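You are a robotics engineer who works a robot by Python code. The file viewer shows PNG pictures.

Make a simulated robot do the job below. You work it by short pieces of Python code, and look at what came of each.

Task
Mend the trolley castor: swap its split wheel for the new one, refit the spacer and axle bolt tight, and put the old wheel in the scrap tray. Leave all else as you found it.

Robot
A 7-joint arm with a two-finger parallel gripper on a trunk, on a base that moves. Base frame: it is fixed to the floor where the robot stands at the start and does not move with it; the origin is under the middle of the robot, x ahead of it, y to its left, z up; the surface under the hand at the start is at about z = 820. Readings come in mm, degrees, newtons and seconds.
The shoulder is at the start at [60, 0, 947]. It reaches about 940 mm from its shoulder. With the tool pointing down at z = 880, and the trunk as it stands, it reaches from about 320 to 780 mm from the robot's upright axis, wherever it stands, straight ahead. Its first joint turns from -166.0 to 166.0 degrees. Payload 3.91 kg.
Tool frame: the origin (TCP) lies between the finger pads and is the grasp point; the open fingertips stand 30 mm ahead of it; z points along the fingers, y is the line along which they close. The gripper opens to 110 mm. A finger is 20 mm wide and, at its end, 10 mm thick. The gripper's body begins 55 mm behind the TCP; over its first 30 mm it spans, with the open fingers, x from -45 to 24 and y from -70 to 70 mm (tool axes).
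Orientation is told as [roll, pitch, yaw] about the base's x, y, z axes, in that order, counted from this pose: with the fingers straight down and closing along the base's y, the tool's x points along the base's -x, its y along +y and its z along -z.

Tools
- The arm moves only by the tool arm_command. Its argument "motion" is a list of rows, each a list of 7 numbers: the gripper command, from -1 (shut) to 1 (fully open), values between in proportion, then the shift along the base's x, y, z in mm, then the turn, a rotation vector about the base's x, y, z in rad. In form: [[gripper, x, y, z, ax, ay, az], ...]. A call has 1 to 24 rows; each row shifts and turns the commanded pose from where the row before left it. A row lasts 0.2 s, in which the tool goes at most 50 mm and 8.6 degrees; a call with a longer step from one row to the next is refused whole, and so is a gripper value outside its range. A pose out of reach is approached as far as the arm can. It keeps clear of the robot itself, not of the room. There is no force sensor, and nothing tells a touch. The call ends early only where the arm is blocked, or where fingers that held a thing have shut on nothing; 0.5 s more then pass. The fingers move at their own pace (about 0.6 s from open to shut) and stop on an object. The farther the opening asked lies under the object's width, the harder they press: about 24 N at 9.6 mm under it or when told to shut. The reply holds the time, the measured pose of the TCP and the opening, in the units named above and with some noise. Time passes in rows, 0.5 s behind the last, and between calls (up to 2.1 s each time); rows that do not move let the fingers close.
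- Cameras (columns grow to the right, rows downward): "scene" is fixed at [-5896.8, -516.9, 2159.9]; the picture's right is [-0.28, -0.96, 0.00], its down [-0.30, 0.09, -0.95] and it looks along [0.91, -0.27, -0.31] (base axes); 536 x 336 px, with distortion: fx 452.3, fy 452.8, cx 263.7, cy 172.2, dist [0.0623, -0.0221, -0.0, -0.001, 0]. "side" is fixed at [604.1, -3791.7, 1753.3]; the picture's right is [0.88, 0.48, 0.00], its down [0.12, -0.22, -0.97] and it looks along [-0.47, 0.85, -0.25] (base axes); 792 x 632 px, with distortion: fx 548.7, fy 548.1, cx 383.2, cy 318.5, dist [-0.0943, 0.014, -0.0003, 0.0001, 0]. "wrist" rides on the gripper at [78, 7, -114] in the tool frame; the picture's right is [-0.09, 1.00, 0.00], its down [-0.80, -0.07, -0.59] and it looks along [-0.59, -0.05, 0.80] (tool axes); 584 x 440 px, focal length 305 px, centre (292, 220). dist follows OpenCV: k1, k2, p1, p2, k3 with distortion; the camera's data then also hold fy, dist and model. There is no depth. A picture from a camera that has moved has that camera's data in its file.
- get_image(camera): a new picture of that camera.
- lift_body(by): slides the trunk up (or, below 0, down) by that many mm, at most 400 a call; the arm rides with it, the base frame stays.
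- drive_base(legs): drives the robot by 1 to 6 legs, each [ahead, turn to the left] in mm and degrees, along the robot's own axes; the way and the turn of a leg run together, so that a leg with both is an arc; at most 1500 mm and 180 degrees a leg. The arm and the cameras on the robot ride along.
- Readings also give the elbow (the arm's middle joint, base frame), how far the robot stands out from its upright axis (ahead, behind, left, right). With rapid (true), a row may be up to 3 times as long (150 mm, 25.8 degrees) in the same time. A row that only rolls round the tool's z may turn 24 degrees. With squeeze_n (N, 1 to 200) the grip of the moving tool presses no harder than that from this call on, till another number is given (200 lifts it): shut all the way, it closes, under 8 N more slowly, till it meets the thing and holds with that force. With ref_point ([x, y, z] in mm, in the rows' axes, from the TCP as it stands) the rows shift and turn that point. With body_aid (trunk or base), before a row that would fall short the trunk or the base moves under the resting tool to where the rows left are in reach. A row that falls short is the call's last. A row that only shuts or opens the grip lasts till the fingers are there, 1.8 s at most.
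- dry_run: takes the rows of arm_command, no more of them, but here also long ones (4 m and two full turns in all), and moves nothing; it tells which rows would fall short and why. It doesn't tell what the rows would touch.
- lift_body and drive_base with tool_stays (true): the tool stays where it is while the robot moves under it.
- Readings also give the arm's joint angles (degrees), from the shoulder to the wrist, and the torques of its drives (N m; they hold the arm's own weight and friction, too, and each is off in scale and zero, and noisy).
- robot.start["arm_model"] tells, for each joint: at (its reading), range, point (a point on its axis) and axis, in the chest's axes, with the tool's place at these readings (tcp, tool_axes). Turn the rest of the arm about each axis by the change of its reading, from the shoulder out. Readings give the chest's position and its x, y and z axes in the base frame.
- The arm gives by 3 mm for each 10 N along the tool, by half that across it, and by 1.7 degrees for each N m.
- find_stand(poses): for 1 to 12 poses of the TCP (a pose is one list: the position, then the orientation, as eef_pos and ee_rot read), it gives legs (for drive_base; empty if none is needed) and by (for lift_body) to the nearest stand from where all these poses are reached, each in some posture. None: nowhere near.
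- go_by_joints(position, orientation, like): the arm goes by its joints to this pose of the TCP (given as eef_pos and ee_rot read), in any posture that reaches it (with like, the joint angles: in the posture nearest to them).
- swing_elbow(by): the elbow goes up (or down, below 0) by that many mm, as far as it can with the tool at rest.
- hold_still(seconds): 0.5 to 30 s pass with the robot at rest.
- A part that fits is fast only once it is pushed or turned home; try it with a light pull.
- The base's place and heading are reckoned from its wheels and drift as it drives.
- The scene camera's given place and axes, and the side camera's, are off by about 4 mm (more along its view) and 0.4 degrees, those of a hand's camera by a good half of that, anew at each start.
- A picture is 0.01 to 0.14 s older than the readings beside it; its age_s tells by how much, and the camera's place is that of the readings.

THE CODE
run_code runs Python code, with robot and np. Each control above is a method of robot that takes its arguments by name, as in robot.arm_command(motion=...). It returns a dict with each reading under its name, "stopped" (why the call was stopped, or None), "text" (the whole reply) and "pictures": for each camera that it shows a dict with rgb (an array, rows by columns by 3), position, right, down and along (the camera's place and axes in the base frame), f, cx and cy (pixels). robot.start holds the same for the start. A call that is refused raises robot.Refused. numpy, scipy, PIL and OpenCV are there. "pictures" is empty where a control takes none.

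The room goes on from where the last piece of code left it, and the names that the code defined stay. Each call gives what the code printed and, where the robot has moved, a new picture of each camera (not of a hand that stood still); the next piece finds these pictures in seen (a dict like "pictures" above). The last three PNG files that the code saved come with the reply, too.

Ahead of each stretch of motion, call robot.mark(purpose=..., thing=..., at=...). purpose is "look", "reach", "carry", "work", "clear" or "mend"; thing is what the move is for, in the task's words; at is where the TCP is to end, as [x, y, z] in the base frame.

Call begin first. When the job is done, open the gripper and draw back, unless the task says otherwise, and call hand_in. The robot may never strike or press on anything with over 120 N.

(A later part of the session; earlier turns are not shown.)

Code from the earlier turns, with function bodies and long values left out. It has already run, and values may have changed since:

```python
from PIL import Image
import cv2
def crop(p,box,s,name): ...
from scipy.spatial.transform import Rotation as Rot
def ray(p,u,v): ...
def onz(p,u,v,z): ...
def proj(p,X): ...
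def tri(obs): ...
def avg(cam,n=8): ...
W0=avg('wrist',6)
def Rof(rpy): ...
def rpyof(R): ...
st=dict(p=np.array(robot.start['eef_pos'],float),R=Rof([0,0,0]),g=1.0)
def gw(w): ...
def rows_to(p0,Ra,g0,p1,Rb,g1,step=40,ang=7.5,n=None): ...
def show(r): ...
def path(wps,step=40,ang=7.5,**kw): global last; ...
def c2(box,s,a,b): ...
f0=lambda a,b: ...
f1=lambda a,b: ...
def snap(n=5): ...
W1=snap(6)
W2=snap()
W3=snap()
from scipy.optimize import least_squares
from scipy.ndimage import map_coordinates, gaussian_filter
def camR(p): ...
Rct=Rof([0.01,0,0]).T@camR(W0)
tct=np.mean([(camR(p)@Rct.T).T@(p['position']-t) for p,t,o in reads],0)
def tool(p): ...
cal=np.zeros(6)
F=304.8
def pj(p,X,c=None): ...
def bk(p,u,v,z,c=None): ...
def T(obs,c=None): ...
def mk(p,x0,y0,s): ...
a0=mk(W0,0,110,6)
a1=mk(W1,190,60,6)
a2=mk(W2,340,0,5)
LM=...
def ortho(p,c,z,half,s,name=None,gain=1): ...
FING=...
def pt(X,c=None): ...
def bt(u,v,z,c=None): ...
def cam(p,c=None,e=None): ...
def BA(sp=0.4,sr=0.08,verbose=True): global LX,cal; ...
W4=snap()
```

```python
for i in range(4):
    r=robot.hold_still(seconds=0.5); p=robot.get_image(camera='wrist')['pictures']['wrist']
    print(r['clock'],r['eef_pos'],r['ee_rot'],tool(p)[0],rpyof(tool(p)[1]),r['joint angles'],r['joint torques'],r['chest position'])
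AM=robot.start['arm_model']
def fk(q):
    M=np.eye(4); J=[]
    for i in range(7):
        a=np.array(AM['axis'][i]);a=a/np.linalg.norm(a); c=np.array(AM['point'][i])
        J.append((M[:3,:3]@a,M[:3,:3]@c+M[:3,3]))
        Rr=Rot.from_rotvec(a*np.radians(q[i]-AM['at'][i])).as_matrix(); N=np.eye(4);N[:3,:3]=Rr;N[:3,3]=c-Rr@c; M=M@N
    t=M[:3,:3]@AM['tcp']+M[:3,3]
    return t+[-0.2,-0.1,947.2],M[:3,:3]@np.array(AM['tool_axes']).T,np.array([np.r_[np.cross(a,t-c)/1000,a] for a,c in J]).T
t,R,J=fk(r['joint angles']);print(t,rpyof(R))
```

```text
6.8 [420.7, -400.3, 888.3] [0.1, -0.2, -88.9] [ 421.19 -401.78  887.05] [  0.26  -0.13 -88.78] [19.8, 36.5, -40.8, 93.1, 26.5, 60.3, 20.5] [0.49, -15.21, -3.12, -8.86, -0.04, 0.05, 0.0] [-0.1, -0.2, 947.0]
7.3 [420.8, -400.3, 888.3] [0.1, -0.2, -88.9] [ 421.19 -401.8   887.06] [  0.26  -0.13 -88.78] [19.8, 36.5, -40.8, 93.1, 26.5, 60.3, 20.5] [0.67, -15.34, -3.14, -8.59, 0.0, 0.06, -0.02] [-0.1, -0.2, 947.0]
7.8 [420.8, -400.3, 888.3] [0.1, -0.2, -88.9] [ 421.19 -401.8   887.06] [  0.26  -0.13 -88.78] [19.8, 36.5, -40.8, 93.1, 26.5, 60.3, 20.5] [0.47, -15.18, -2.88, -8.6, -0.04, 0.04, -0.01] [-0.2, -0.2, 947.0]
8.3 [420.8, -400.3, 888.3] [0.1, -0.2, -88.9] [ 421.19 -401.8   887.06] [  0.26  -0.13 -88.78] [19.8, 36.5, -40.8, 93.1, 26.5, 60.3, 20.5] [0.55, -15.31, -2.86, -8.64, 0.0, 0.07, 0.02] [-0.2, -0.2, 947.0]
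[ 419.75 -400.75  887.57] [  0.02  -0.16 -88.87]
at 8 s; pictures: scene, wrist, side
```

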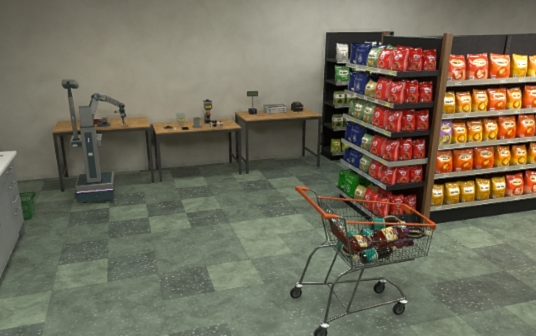

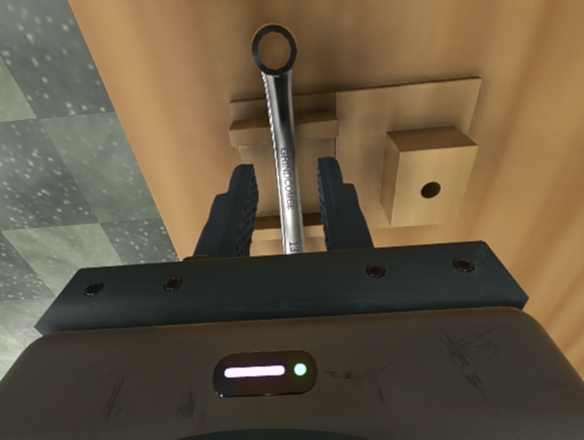

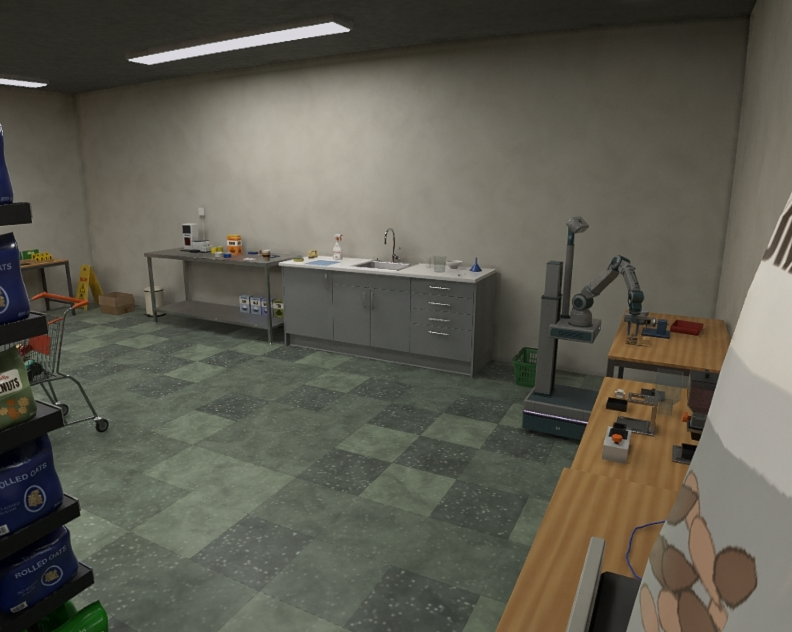

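```python
b4=mk(W4,180,0,4)
for n,(a,b) in dict(ring=(377,204),hole=(1003,762),bt1=(880,610),bt2=(1192,582),bt3=(843,905),bb1=(827,529),bb2=(1097,504),r1=(630,477),r2=(197,521),bd1=(205,403),bd2=(1197,307)).items(): LM[n].append(b4(a,b))
FING+= [(-16.05,1,180+291/4,657/4),(16.05,1,180+554/4,633/4)]
BA(0.1,0.03,False)
RD={0:([387.7,138.0,1072.7],[0,0,-0.05]),1:([394.2,-124.7,1066.7],[0.2,0,0.1]),2:([408.3,-265.6,1019.0],[0.3,0.1,-42.1]),3:([422.4,-406.2,950.3],[-0.2,0.3,-89.9]),4:([420.8,-399.8,888.3],[0.1,-0.2,-88.9])}
VW=[W0,W1,W2,W3,W4]
for i,W in enumerate(VW): W['tl']=(np.array(RD[i][0]),Rof(RD[i][1]))
BA(0.1,0.03,True)
```

```text
view [ 310.   144.3 1186.8] [ 0.01 -0.01  0.01 -0.01 -0.01 -0.  ]
 view [ 317.4 -119.3 1182.2] [-0.08  0.07 -0.03  0.04  0.05  0.03]
 view [ 354.3 -208.7 1135. ] [ 0.04 -0.07  0.   -0.02 -0.01 -0.05]
 view [ 429.1 -328.  1065.4] [-0.05 -0.15  0.01 -0.07  0.02 -0.01]
 view [ 425.5 -323.  1001.7] [ 0.06  0.28  0.01  0.02 -0.01  0.02]
cal [ 1.71  3.52 -1.65 -0.06 -0.17  0.14] [1.08 9.64] sd [0.54 0.25 0.63 0.07 0.11 0.07] cost 40.38805471115627
 view [ 310.   144.3 1186.8] [-0.02  0.01 -0.03  0.02  0.02 -0.  ]
 view [ 317.4 -119.3 1182.2] [ 0.05 -0.01  0.03  0.   -0.09 -0.01]
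 view [ 354.3 -208.7 1135. ] [-0.03 -0.03  0.   -0.02  0.01  0.  ]
 view [ 429.1 -328.  1065.4] [-0.04  0.17  0.02  0.21  0.02  0.  ]
 view [ 425.5 -323.  1001.7] [ 0.05 -0.08 -0.03 -0.02 -0.01  0.  ]
cal [ 1.4   3.52 -1.71 -0.   -0.05  0.06] [1.07 9.66] sd [0.48 0.22 0.61 0.06 0.1  0.07] cost 38.58811708798466
pinL [479.21 -88.38 905.26] [0.05 0.05]
cr1 [ 415.15 -130.57  911.79] [0.21 0.19]
cr2 [ 425.92 -108.48  912.21] [0.03 0.03]
cr3 [ 480.97 -105.34  911.79] [0.31 0.53 0.17]
cr4 [ 420.43 -156.57  911.06] [0.35 0.18]
pinR [ 482.59 -184.95  903.16] [0.39 0.19]
riv1 [ 477.26 -216.73  834.05] [0.05 0.04]
riv2 [ 609.84 -214.05  836.17] [0.07 0.05]
fork1 [ 517.88 -191.24  919.65] [0.32 0.44 0.03]
plate3 [ 626.2  -227.28  832.09] [0.21 0.14]
ring [ 419.92 -340.52  849.43] [0.18 0.18 0.31 0.19]
hole [ 500.44 -414.05  858.07] [0.12 0.26 0.14 0.16]
bt1 [ 480.65 -390.47  856.28] [0.2  0.14 0.32 0.41]
bt2 [ 519.23 -389.02  857.76] [0.18 0.32 0.3  0.07]
bt3 [ 482.09 -440.72  855.21] [0.27 0.14 0.45 0.38]
bb1 [ 480.68 -390.19  828.99] [0.67 0.04 0.09 0.17]
bb2 [ 519.6  -389.24  829.07] [0.37 0.29 0.18 0.15]
r1 [ 449.59 -375.79  842.85] [0.22 0.15 0.19 0.45]
r2 [ 391.13 -377.42  842.14] [0.15 0.49 0.39]
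bd1 [ 391.07 -367.34  822.9 ] [0.23 0.28 0.43 0.2 ]
bd2 [ 528.59 -364.06  824.48] [0.07 0.26 0.42 0.33]
new [430.34  81.92 914.23] [0.06 0.06]
at 8 s; pictures: none, as the robot has not moved
```

```python
def blend(W,pos,rpy):
    t,R=tool(W); W['tl']=((t+np.array(pos))/2,Rot.from_matrix([R,Rof(rpy)]).mean().as_matrix())
for i,W in enumerate(VW): blend(W,*RD[i])
BA(0.6,0.12,False)
def snap(n=4,settle=True):
    global last
    if settle: last=robot.hold_still(seconds=0.5)
    ims=[robot.get_image(camera='wrist')['pictures']['wrist'] for _ in range(n)]
    p=dict(ims[-1]); p['f32']=np.mean([i['rgb'].astype(np.float32) for i in ims],0); p['rgb']=p['f32'].round().astype(np.uint8)
    p['r']=last; p['cmd']=(st['p'].copy(),st['R'].copy()); blend(p,last['eef_pos'],last['ee_rot'])
    print('snap',p['tl'][0],rpyof(p['tl'][1]),'cmd',st['p'],rpyof(st['R']),'w',last['grip_width'])
    return p
robot.mark(purpose='reach',thing='spanner',at=[420,-402,864])
r=path([dict(p=[420.0,-402,864.5],rpy=[0,0,-89.5],w=24,step=12),dict(w=0,n=1),dict(n=2)])
W5=snap()
crop(W5,(180,0,420,280),4,'b.png')
```

```text
view [ 310.   144.3 1186.8] [ 0.03  0.02 -0.21  0.04  0.03 -0.  ]
 view [ 317.4 -119.3 1182.2] [-0.23  0.14  0.25  0.01 -0.04  0.01]
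 view [ 354.3 -208.7 1135. ] [ 0.21 -0.52 -0.15 -0.02  0.01 -0.03]
 view [ 429.1 -328.  1065.4] [-0.1   0.08  0.27  0.04  0.02 -0.01]
 view [ 425.5 -323.  1001.7] [ 0.08  0.16 -0.14 -0.03 -0.01  0.03]
cal [ 1.44  3.3  -1.9  -0.07 -0.02  0.01] [1.1  9.67] sd [0.58 0.36 0.75 0.11 0.14 0.1 ] cost 24.296567890943457
t 10.0 pos [419.7, -401.1, 862.2] rot [0.1, -0.2, -89.4] w 12.5 stop None
  q [20.5, 38.2, -39.7, 94.5, 27.9, 57.4, 19.9] tau [0.5, -15.65, -2.94, -8.7, -0.02, 0.04, -0.03]
snap [ 419.9  -401.67  862.88] [  0.12  -0.16 -89.32] cmd [ 420.  -402.   864.5] [  0.    0.  -89.5] w 12.5
at 11 s; pictures: scene, wrist, side, b.png
```

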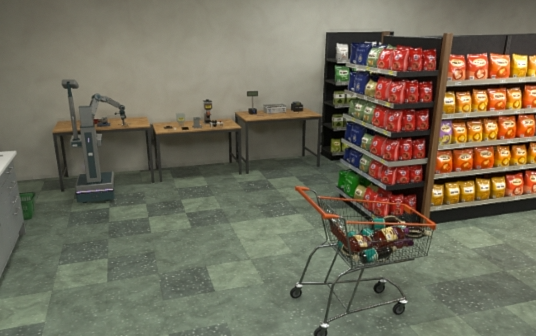

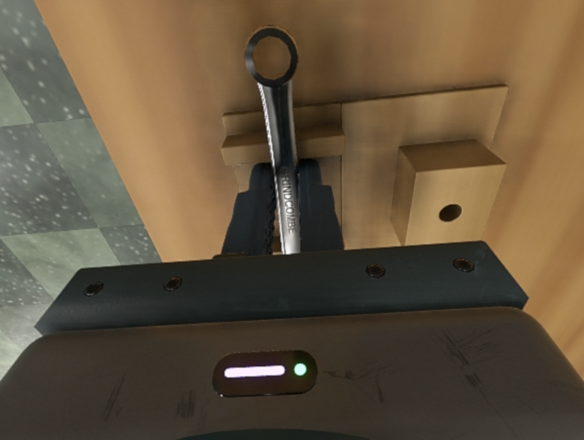

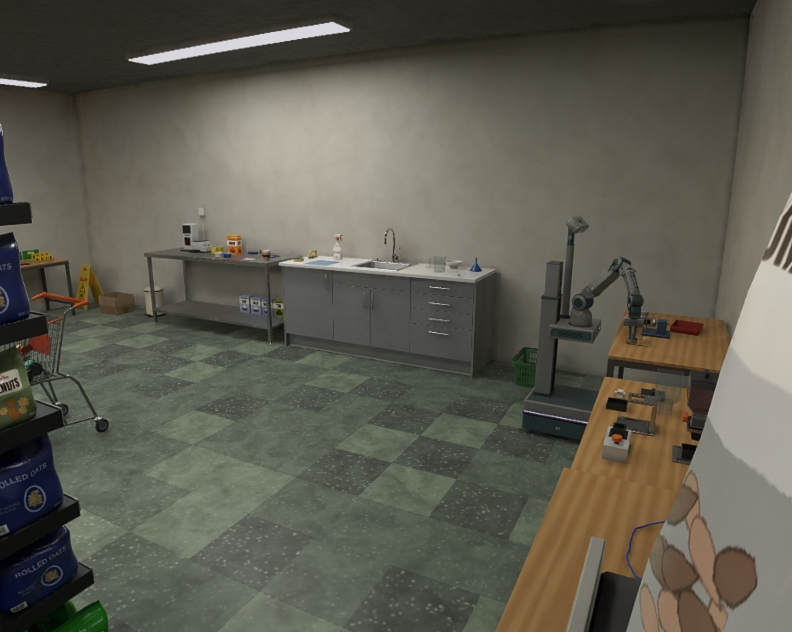

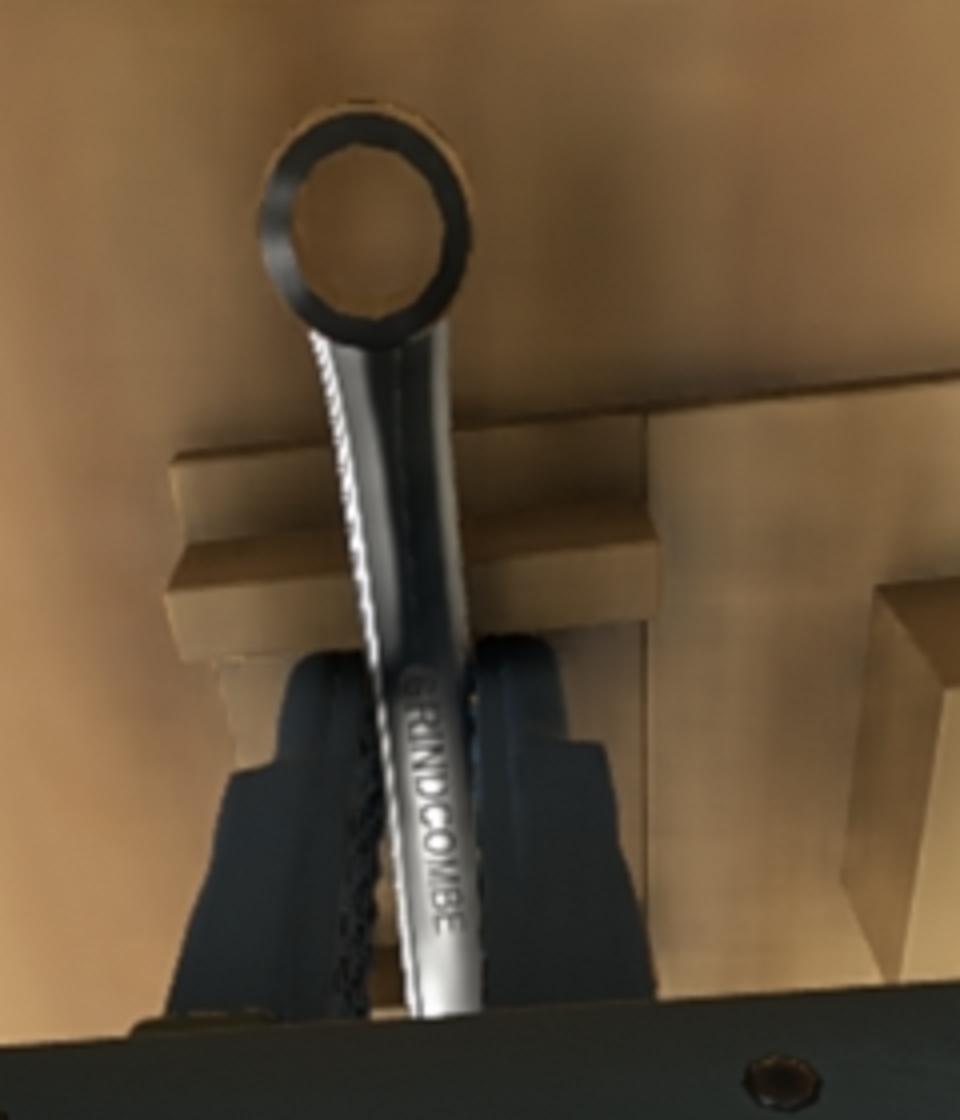

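```python
def edgefit(p,proj_,c,r0,sign,dr=1.5,angs=None,chan=None,it=3):
    g=p['f32'] if 'f32' in p else p['rgb'].astype(float)
    g=g.mean(2) if chan is None else g@np.array(chan,float)
    c=np.array(c,float); angs=np.radians(np.arange(0,360,3) if angs is None else angs)
    for k in range(it):
        rr=np.linspace(r0-dr,r0+dr,81); D=np.stack([np.cos(angs),np.sin(angs)],1)
        uv=proj_(c+D[:,None,:]*rr[None,:,None])-.5
        v=map_coordinates(g,[uv[...,1],uv[...,0]],order=3,mode='nearest'); dv=np.gradient(v,axis=1); dv=np.abs(dv) if sign==0 else dv*sign
        j=dv.argmax(1); pts=c+D*rr[j][:,None]
        s=least_squares(lambda x:np.linalg.norm(pts-x[:2],axis=1)-x[2],[*c,r0],loss='cauchy',f_scale=0.15); c=s.x[:2]; r0=s.x[2]
    return c,r0,np.median(np.abs(s.fun)),pts
def wz(p,z): return lambda xy:pj(p,np.concatenate([xy,np.full(xy.shape[:-1]+(1,),z)],-1))
def tz(z): return lambda xy:pt(np.concatenate([xy,np.full(xy.shape[:-1]+(1,),z)],-1))
print(LX['ring'])
c=bt(180+365/4,230/4,13.9); print(c, edgefit(W5,tz(13.9),c[:2],7.6,-1,1.2)[:3])
for z in (922,924,926,928):
    print(z,[edgefit(W,wz(W,z),bk(W,u,v,z)[:2],13,-1,2)[:3] for W,u,v in [a0(185,548),a1(551,705),a2(766,152)]])
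SP_GRASP=(st['p'].copy(),st['R'].copy(),W5['tl'])
```

```text
[ 420.09 -340.86  848.99]
[60.74  0.17 13.9 ] (array([60.28,  0.27]), np.float64(7.337470792674917), np.float64(0.06285972294112163))
922 [(array([ 456.8 , -138.79]), np.float64(13.282357787341054), np.float64(0.15464326008186546)), (array([ 456.94, -136.81]), np.float64(13.245785442879242), np.float64(0.09993861487699629)), (array([ 456.71, -136.01]), np.float64(13.18605470462229), np.float64(0.05074132975227297))]
924 [(array([ 455.69, -136.63]), np.float64(13.18101024110558), np.float64(0.15457322713459476)), (array([ 455.86, -136.65]), np.float64(13.144140921346164), np.float64(0.10113082500172599)), (array([ 455.77, -136.66]), np.float64(13.062704395346246), np.float64(0.0499746484853727))]
926 [(array([ 454.58, -134.49]), np.float64(13.082798814253996), np.float64(0.1523611452041207)), (array([ 454.78, -136.49]), np.float64(13.042135374777212), np.float64(0.10250368580894165)), (array([ 454.82, -137.32]), np.float64(12.940025468352097), np.float64(0.0501789531217538))]
928 [(array([ 453.47, -132.34]), np.float64(12.983174263654433), np.float64(0.1497884163273806)), (array([ 453.7 , -136.33]), np.float64(12.93971357716147), np.float64(0.10184888949589688)), (array([ 453.88, -137.97]), np.float64(12.8155098730661), np.float64(0.0501421197104035))]
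at 11 s; pictures: none, as the robot has not moved
```

```python
AX=np.array([455.8,-136.65]); ZS=924.0
RING=np.array([60.28,0.27,13.9])
def ringpose(yaw,z,ax=None):
    ax=AX if ax is None else ax
    R=Rof([0,0,yaw]); return dict(p=np.r_[ax-(R@RING)[:2],z],R=R)
w=ringpose(-150,964)
robot.mark(purpose='carry',thing='spanner to the axle bolt',at=[float(x) for x in w['p']])
r=path([dict(p=[420,-402,890],step=15),dict(p=[417,-370,950],rpy=[0,0,-100]),dict(p=[409,-260,985],rpy=[0,0,-128]),dict(p=w['p']+[0,-8,10],rpy=[0,0,-148]),w])
W6=snap()
crop(W6,(180,0,380,160),6,'b.png')
```

```text
t 13.3 pos [405.0, -167.0, 963.8] rot [-0.4, 0.1, -150.0] w 12.5 stop None
  q [-35.9, 10.2, -67.6, 117.7, 11.1, 59.1, 112.8] tau [0.07, -6.14, -1.04, -9.1, -0.14, -0.02, 0.0]
snap [ 404.78 -167.57  963.86] [  -0.27    0.09 -149.95] cmd [ 403.46 -166.56  964.  ] [   0.    0. -150.] w 12.5
at 14 s; pictures: scene, wrist, side, b.png
```

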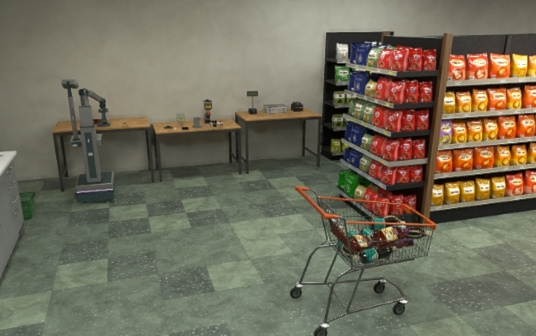

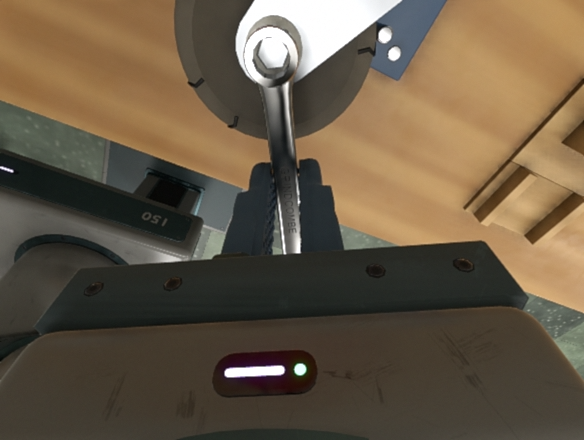

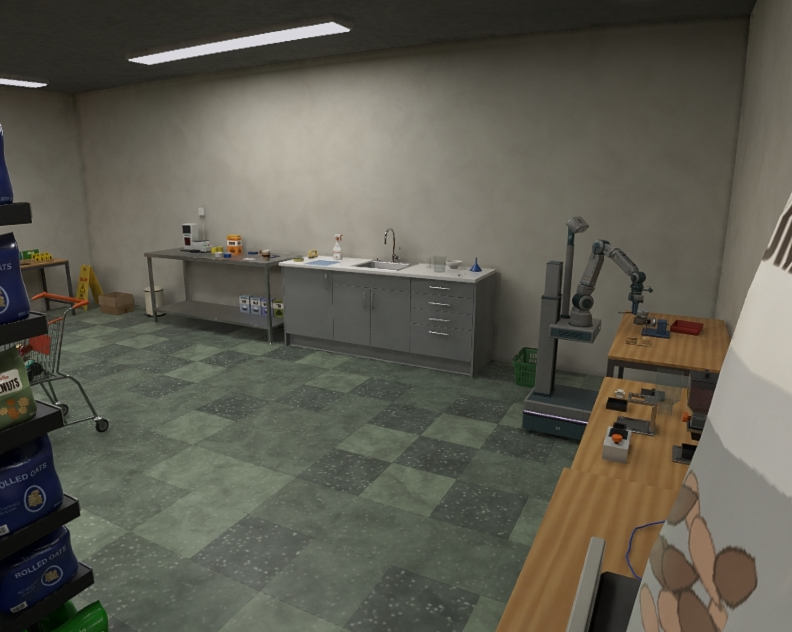

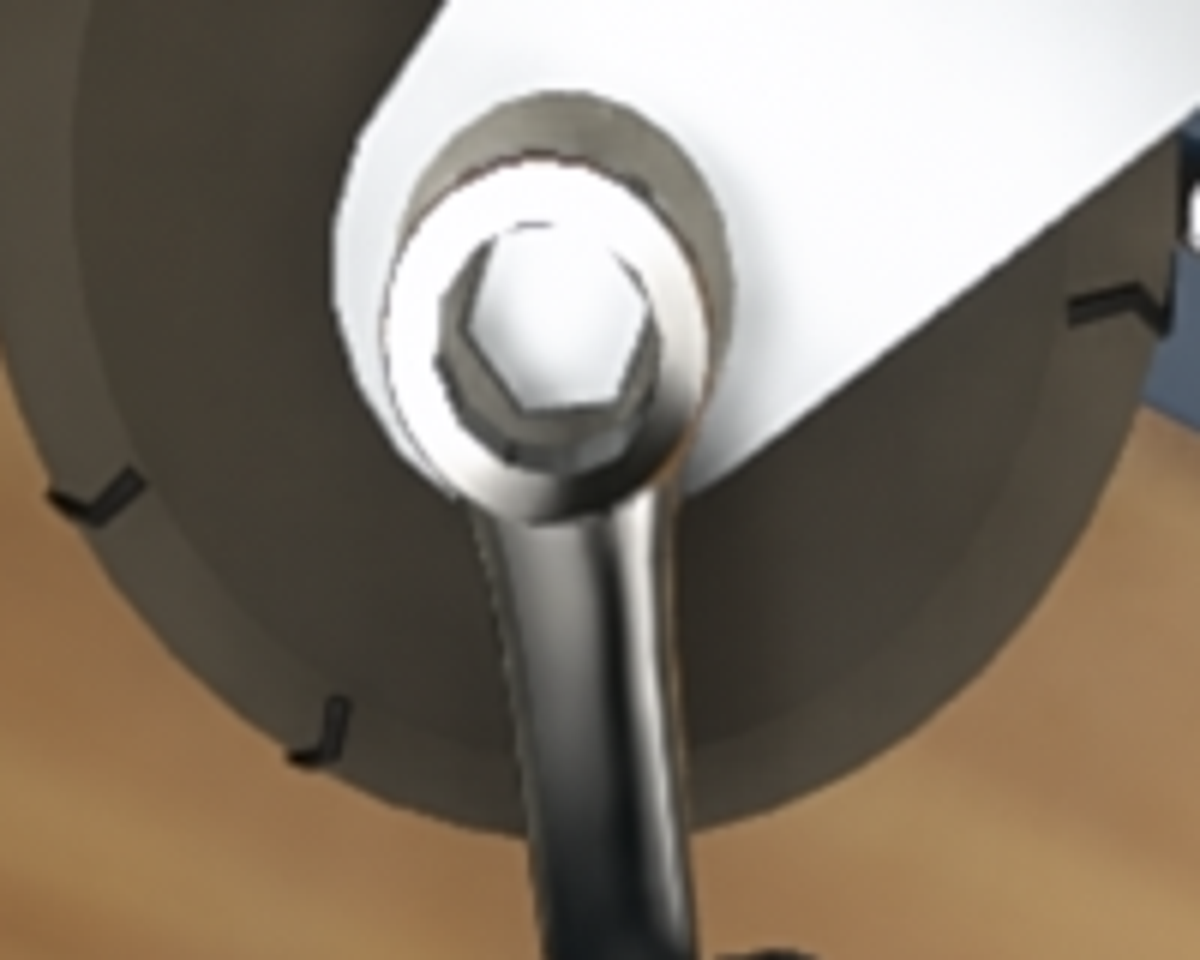

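```python
def tortho(p,c,z,half,s,gain=1,gamma=1):
    xs=c[0]+half-(np.arange(int(2*half*s))+.5)/s; ys=c[1]-half+(np.arange(int(2*half*s))+.5)/s
    X,Y=np.meshgrid(xs,ys,indexing='ij'); uv=pt(np.stack([X,Y,np.full_like(X,z)],-1))-0.5
    im=cv2.remap(p['rgb'],uv[...,0].astype(np.float32),uv[...,1].astype(np.float32),cv2.INTER_CUBIC)
    return np.ascontiguousarray(np.clip(255*(im/255.*gain)**gamma,0,255).astype(np.uint8))  # up: tool +x, right: tool +y
def poly(im,half,s,r,n,a0=0,col=(255,0,0),off=(0,0)):
    a=np.radians(a0+np.arange(n)*360/n); pts=np.stack([half+off[1]+r*np.sin(a),half-off[0]-r*np.cos(a)],1)*s-.5
    cv2.polylines(im,[np.round(pts*16).astype(np.int32)],True,col,1,cv2.LINE_AA,4); return im
a6=mk(W6,180,0,6)
print('spacer',edgefit(W6,wz(W6,924),bk(*a6(570,280),924)[:2],13,1,1.5,angs=np.arange(-50,90,2))[:3])
print('wheel',edgefit(W6,wz(W6,910),AX,50,1,3,angs=np.arange(140,270,2))[:3])
for n,a,b in [('cr1',340,698),('cr2',138,476)]: print(n,bk(*a6(a,b),911),LX['cr1'],LX['cr4'])
V=np.array([bk(*a6(a,b),931.5) for a,b in [(462,332),(523,418),(619,405),(655,305)]]);print(V,(V[0]+V[3])/2,[np.degrees(np.arctan2(*(V[i+1]-V[i])[1::-1])) for i in range(3)])
print('ring in',edgefit(W6,tz(13.9),RING[:2],7.4,1,0.8,angs=np.r_[np.arange(70,120,2),np.arange(215,320,2)])[:3])
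print('ring out',edgefit(W6,tz(13.9),RING[:2],10.2,-1,0.8,angs=np.arange(-170,100,2))[:3],edgefit(W5,tz(13.9),RING[:2],10.2,1,0.8)[:3])
ims=[poly(tortho(W5,RING,13.9,15,14),15,14,7.6,12),poly(tortho(W6,RING,13.9,15,14),15,14,7.6,12),poly(tortho(W6,RING,963.86-931.5,15,14),15,14,7.5,6,30)]
Image.fromarray(np.hstack(ims)).save('a.png')
Image.fromarray(np.hstack([poly(ortho(W,AX,931.5,15,14),15,14,7.5,6) for W in (W0,W1,W2)])).save('b.png')
```

```text
spacer (array([ 456.94, -137.29]), np.float64(12.74374017340141), np.float64(0.03864767812481773))
wheel (array([ 456.71, -137.31]), np.float64(48.48649069149682), np.float64(0.07210951703847002))
cr1 [ 416.24 -131.17  911.  ] [ 415.59 -130.48  910.68] [ 420.26 -156.48  911.06]
cr2 [ 426.98 -109.26  911.  ] [ 415.59 -130.48  910.68] [ 420.26 -156.48  911.06]
[[ 452.61 -131.35  931.5 ]
 [ 449.21 -137.51  931.5 ]
 [ 453.02 -143.62  931.5 ]
 [ 460.08 -143.32  931.5 ]] [ 456.34 -137.34  931.5 ] [np.float64(-118.94416657350776), np.float64(-58.06446630557837), np.float64(2.4273508455072292)]
ring in (array([60.23,  0.2 ]), np.float64(7.16252672739137), np.float64(0.0402820870270153))
ring out (array([60.37,  0.1 ]), np.float64(10.204024638001743), np.float64(0.05789628351968723)) (array([60.23,  0.18]), np.float64(10.064118591971116), np.float64(0.07918119676143842))
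at 14 s; pictures: a.png, b.png
```

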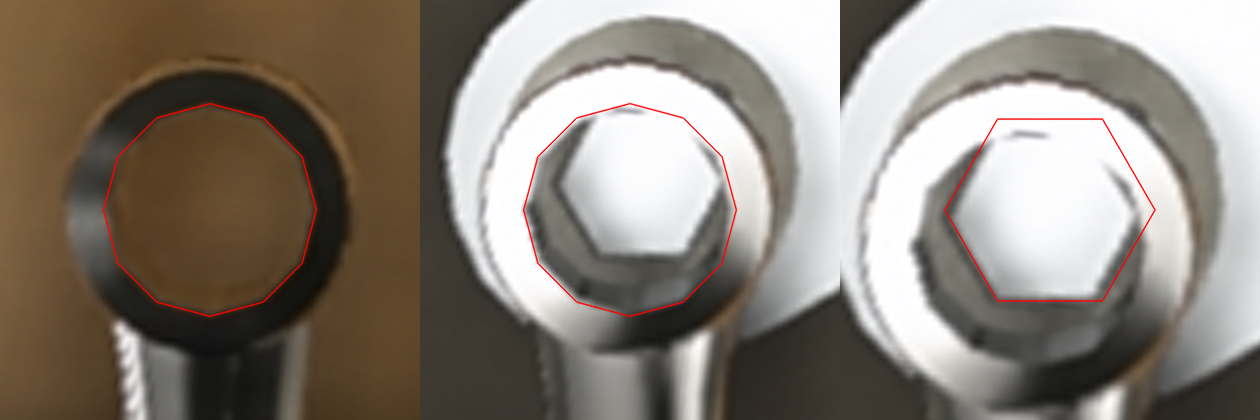

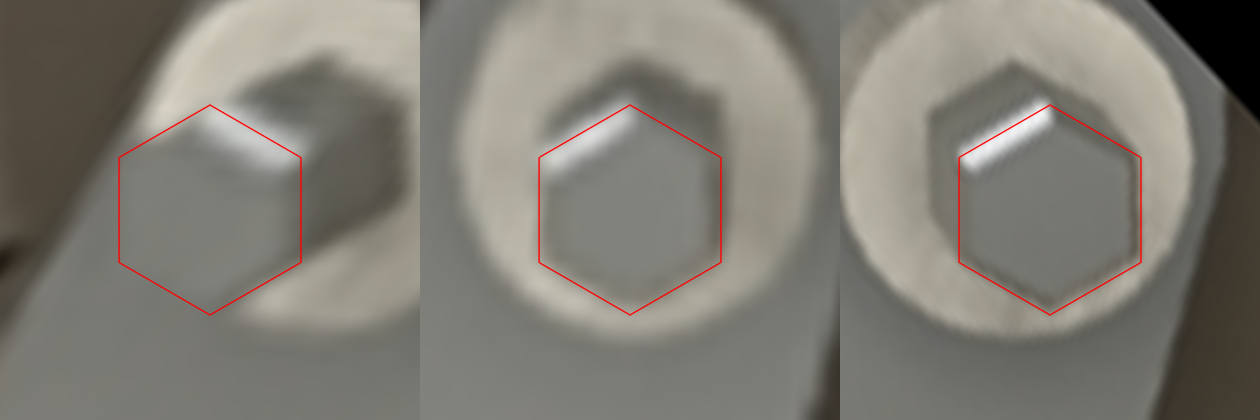

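```python
def ringw(W): return W['tl'][0]+W['tl'][1]@RING
axc=AX+[-0.5,0.25]
w=ringpose(-148.5,955.5,axc)
robot.mark(purpose='work',thing='ring of the spanner onto the axle bolt',at=[float(w['p'][0]),float(w['p'][1]),946.0])
r=path([w],step=5)
W7=snap()
def ringview(W,zh=931.5,name='a.png',a0=30):
    ims=[poly(tortho(W,RING,RING[2],15,20),15,20,7.6,12),poly(tortho(W,RING,W['tl'][0][2]-zh,15,20),15,20,7.5,6,a0)]
    Image.fromarray(np.hstack(ims)).save(name)
ringview(W7)
print(ringw(W7))
print('spacer',edgefit(W7,wz(W7,924),[456.8,-137.3],12.8,1,1.2,angs=np.arange(-40,80,2))[:3])
print('wheel',edgefit(W7,wz(W7,910),AX,48.5,1,2,angs=np.arange(130,290,2))[:3])
```

```text
t 14.7 pos [403.5, -168.3, 954.9] rot [-0.2, 0.1, -148.8] w 12.4 stop None
  q [-34.5, 11.1, -66.8, 118.5, 12.3, 57.8, 110.3] tau [0.49, -5.68, -0.89, -9.49, 0.07, -0.01, -0.01]
snap [ 403.74 -168.22  955.19] [  -0.19    0.11 -148.78] cmd [ 403.76 -167.67  955.5 ] [   0.     0.  -148.5] w 12.4
[ 455.42 -137.15  941.4 ]
spacer (array([ 456.51, -137.15]), np.float64(12.481626971323026), np.float64(0.030691606128030458))
wheel (array([ 456.12, -137.24]), np.float64(48.52341856000407), np.float64(0.04919477874356559))
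at 15 s; pictures: scene, wrist, side, a.png
```

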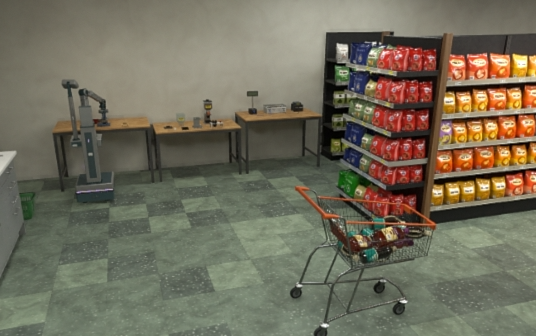

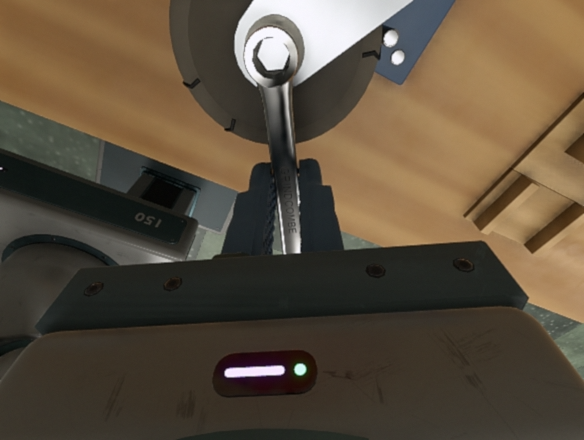

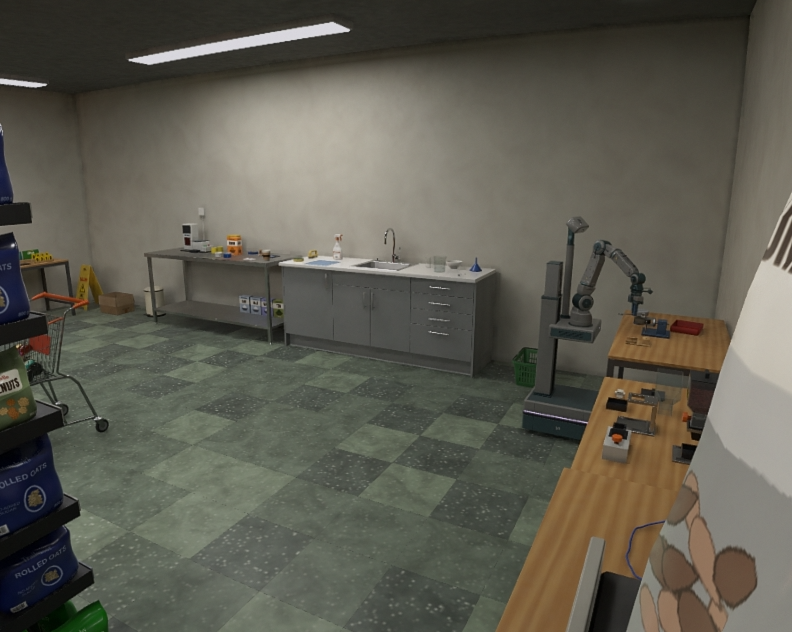

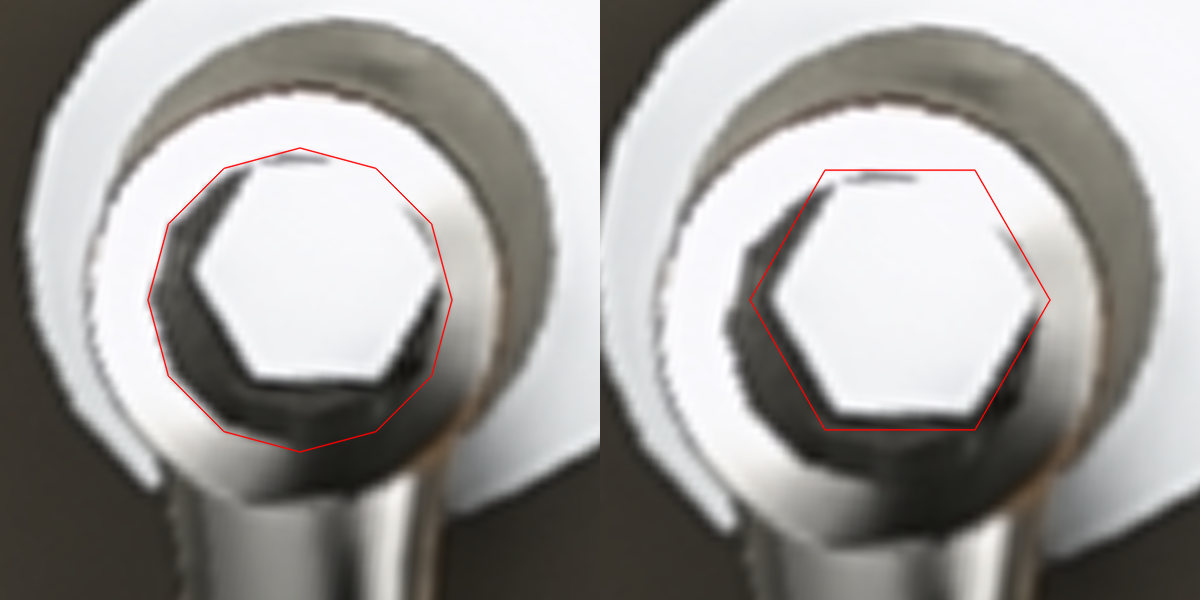

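```python
axc=axc+[0.3,-0.1]
r=path([ringpose(-148.5,946.3,axc)],step=2.5)
W8=snap(); ringview(W8); print(ringw(W8))
print('ring out',edgefit(W8,tz(13.9),RING[:2],10.2,-1,0.8,angs=np.arange(-170,100,2))[:3])
print('wheel',edgefit(W8,wz(W8,910),AX,48.5,1,2,angs=np.arange(130,290,2))[:3])
```

```text
t 16.2 pos [403.7, -166.9, 947.1] rot [-0.2, 0.2, -148.8] w 12.5 stop None
  q [-33.3, 12.2, -66.0, 119.3, 13.8, 56.4, 108.9] tau [0.63, -6.24, -0.49, -8.14, 0.11, 0.06, -0.05]
snap [ 404.12 -167.64  946.97] [  -0.17    0.28 -148.77] cmd [ 404.06 -167.77  946.3 ] [   0.     0.  -148.5] w 12.4
[ 455.84 -136.54  933.36]
ring out (array([60.19, -0.2 ]), np.float64(10.244150503537988), np.float64(0.03878697007835896))
wheel (array([ 455.9 , -136.26]), np.float64(48.69627107768613), np.float64(0.05032491509578918))
at 17 s; pictures: scene, wrist, side, a.png
```

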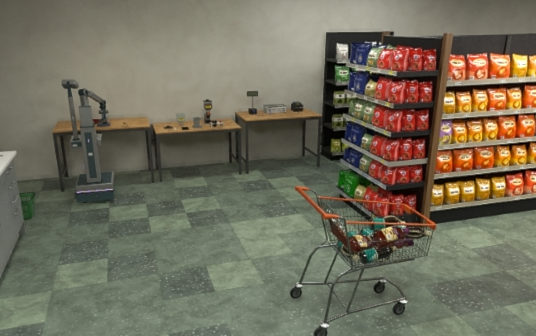

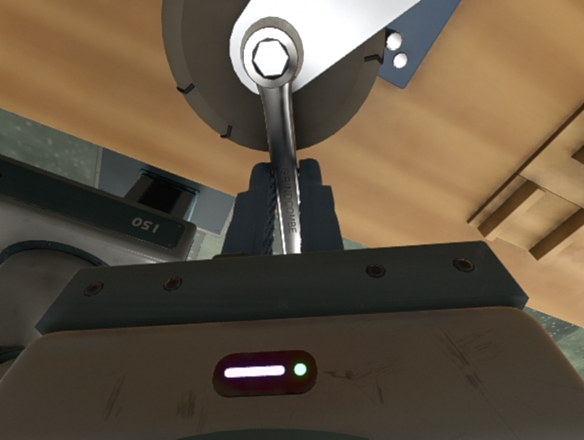

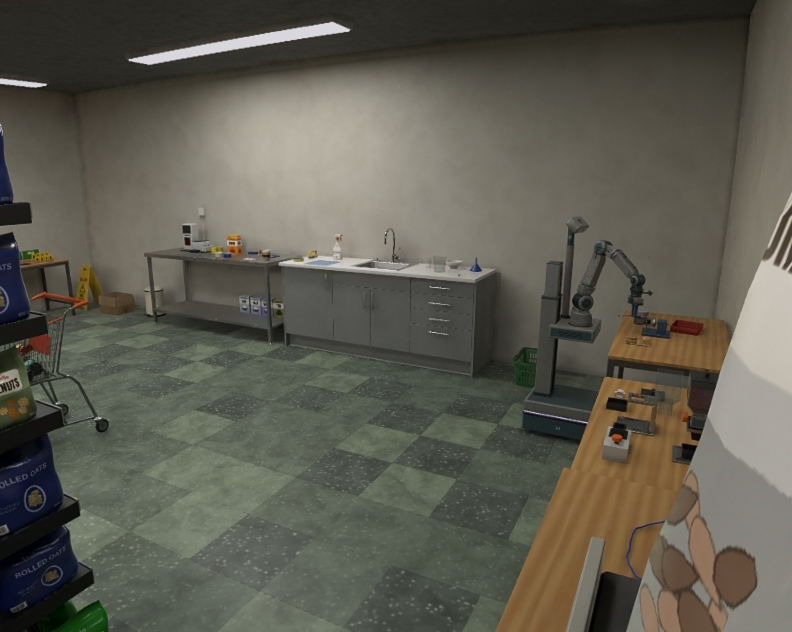

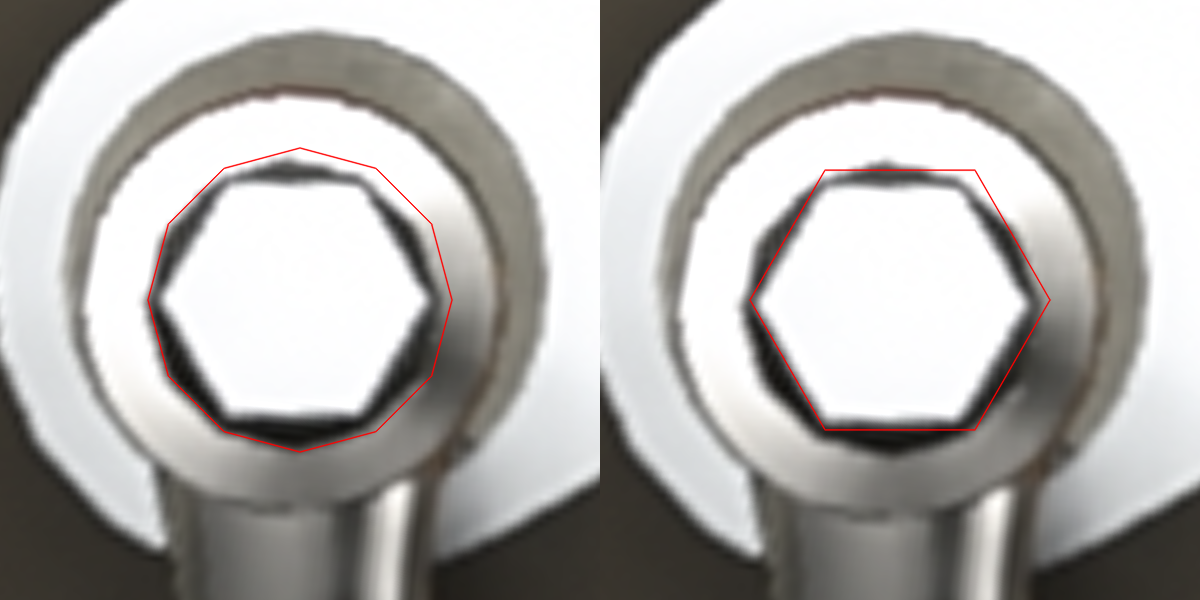

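```python
def arc(y0,y1,z,ax,d=3,**kw):
    n=int(np.ceil(abs(y1-y0)/d)); return path([dict(**ringpose(y,z,ax),n=1) for y in np.linspace(y0,y1,n+1)[1:]],**kw)
robot.mark(purpose='work',thing='loosen the axle bolt',at=[float(x) for x in ringpose(-88.5,946,axc)['p']])
r=arc(-148.5,-136.5,946,axc,d=2.5)
W9=snap(settle=False); ringview(W9); print(ringw(W9))
```

```text
t 18.0 pos [412.4, -176.9, 946.4] rot [0.0, 0.1, -136.6] w 12.4 stop None
  q [-28.0, 13.7, -61.9, 117.4, 14.6, 57.0, 95.2] tau [-0.44, -6.64, 0.1, -9.91, 0.69, -0.18, -0.03]
snap [ 412.39 -178.05  946.7 ] [  -0.01    0.09 -136.49] cmd [ 411.69 -177.8   946.  ] [   0.     0.  -136.5] w 12.4
[ 456.3  -136.72  932.89]
at 18 s; pictures: scene, wrist, side, a.png
```

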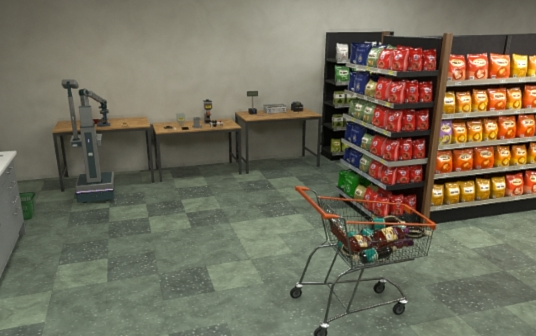

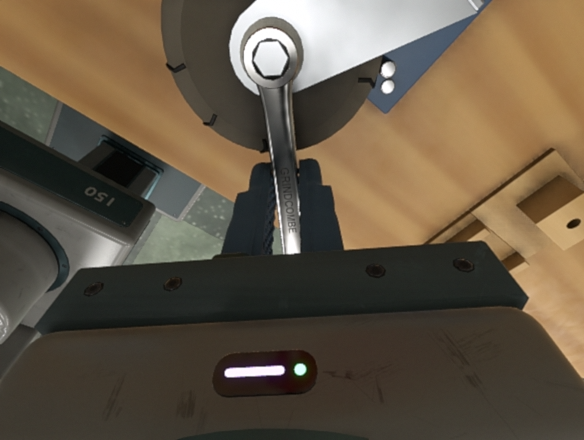

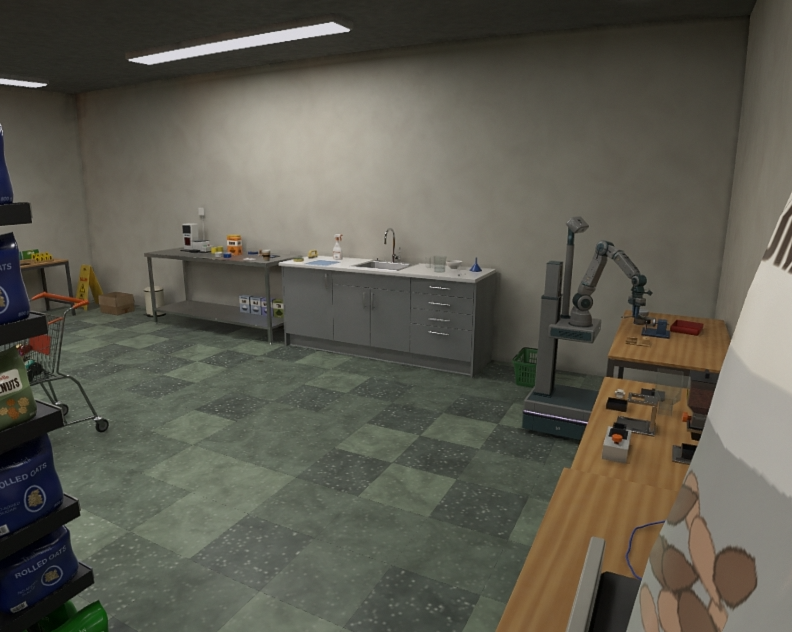

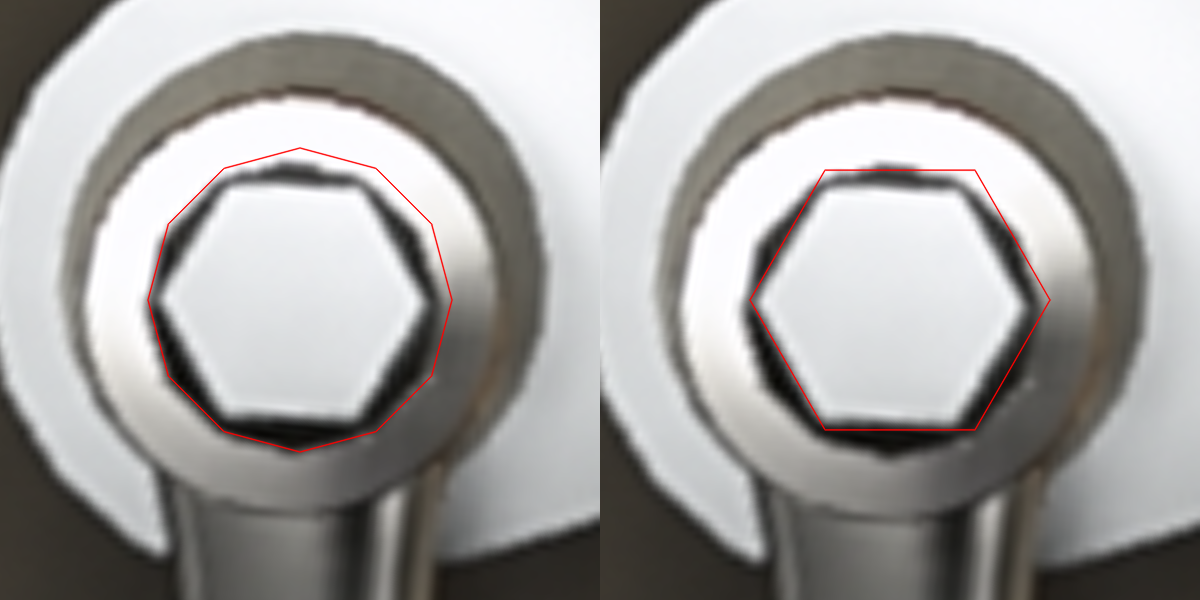

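```python
r=arc(-136.5,-88.5,946.2,axc,d=5)
W10=snap(settle=False); ringview(W10); print(ringw(W10))
```

```text
t 20.3 pos [458.3, -196.6, 945.8] rot [-0.3, 0.2, -88.1] w 12.4 stop None
  q [-12.8, 19.1, -47.3, 108.2, 16.2, 59.9, 46.9] tau [-0.65, -10.83, -0.57, -8.83, 0.63, 0.14, 0.05]
snap [ 458.92 -196.47  945.82] [ -0.28   0.24 -88.08] cmd [ 456.91 -196.77  946.2 ] [  0.    0.  -88.5] w 12.4
[ 457.09 -136.16  932.18]
at 20 s; pictures: scene, wrist, side, a.png
```

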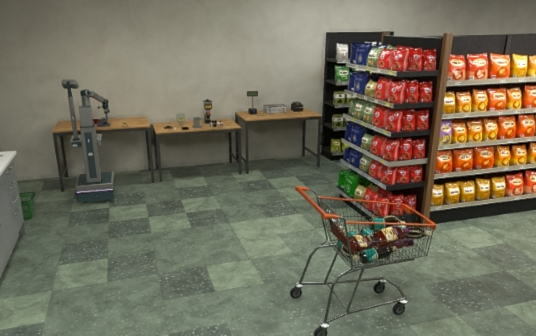

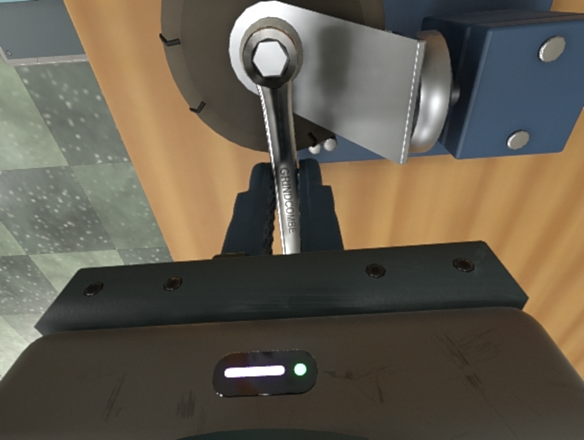

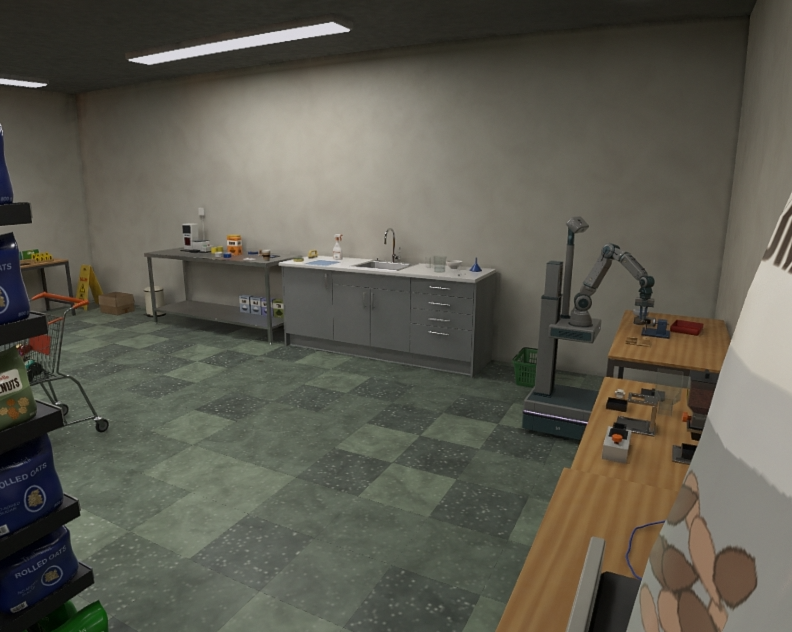

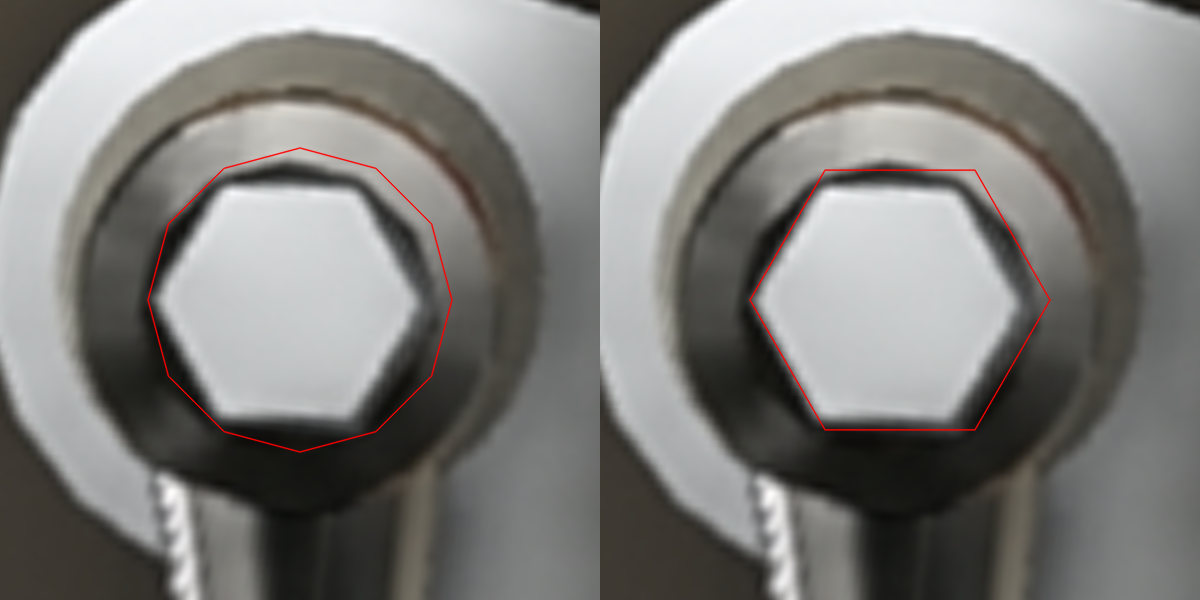

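```python
robot.mark(purpose='carry',thing='spanner back to its rest',at=[420,-402,864])
r=path([dict(**ringpose(-89,958,axc),step=4),dict(p=[455,-205,975],step=20),dict(p=[432,-330,950]),dict(p=[421,-395,900],rpy=[0,0,-89.5]),dict(p=[420,-402,874],step=20)])
W11=snap(settle=False); print(ringw(W11))
print('ring',edgefit(W11,tz(13.9),RING[:2],7.4,-1,1.2)[:3])
```

```text
t 23.3 pos [418.9, -403.5, 874.5] rot [-0.2, -0.3, -89.5] w 12.4 stop None
  q [18.6, 38.5, -42.9, 93.5, 29.1, 59.7, 19.1] tau [0.14, -16.02, -3.38, -8.86, -0.07, -0.06, 0.06]
snap [ 419.73 -402.95  874.1 ] [ -0.13  -0.25 -89.46] cmd [ 420. -402.  874.] [  0.    0.  -89.5] w 12.4
[ 419.4  -342.73  859.93]
ring (array([59.89, -0.26]), np.float64(7.420446256938527), np.float64(0.06095044416322093))
at 23 s; pictures: scene, wrist, side
```

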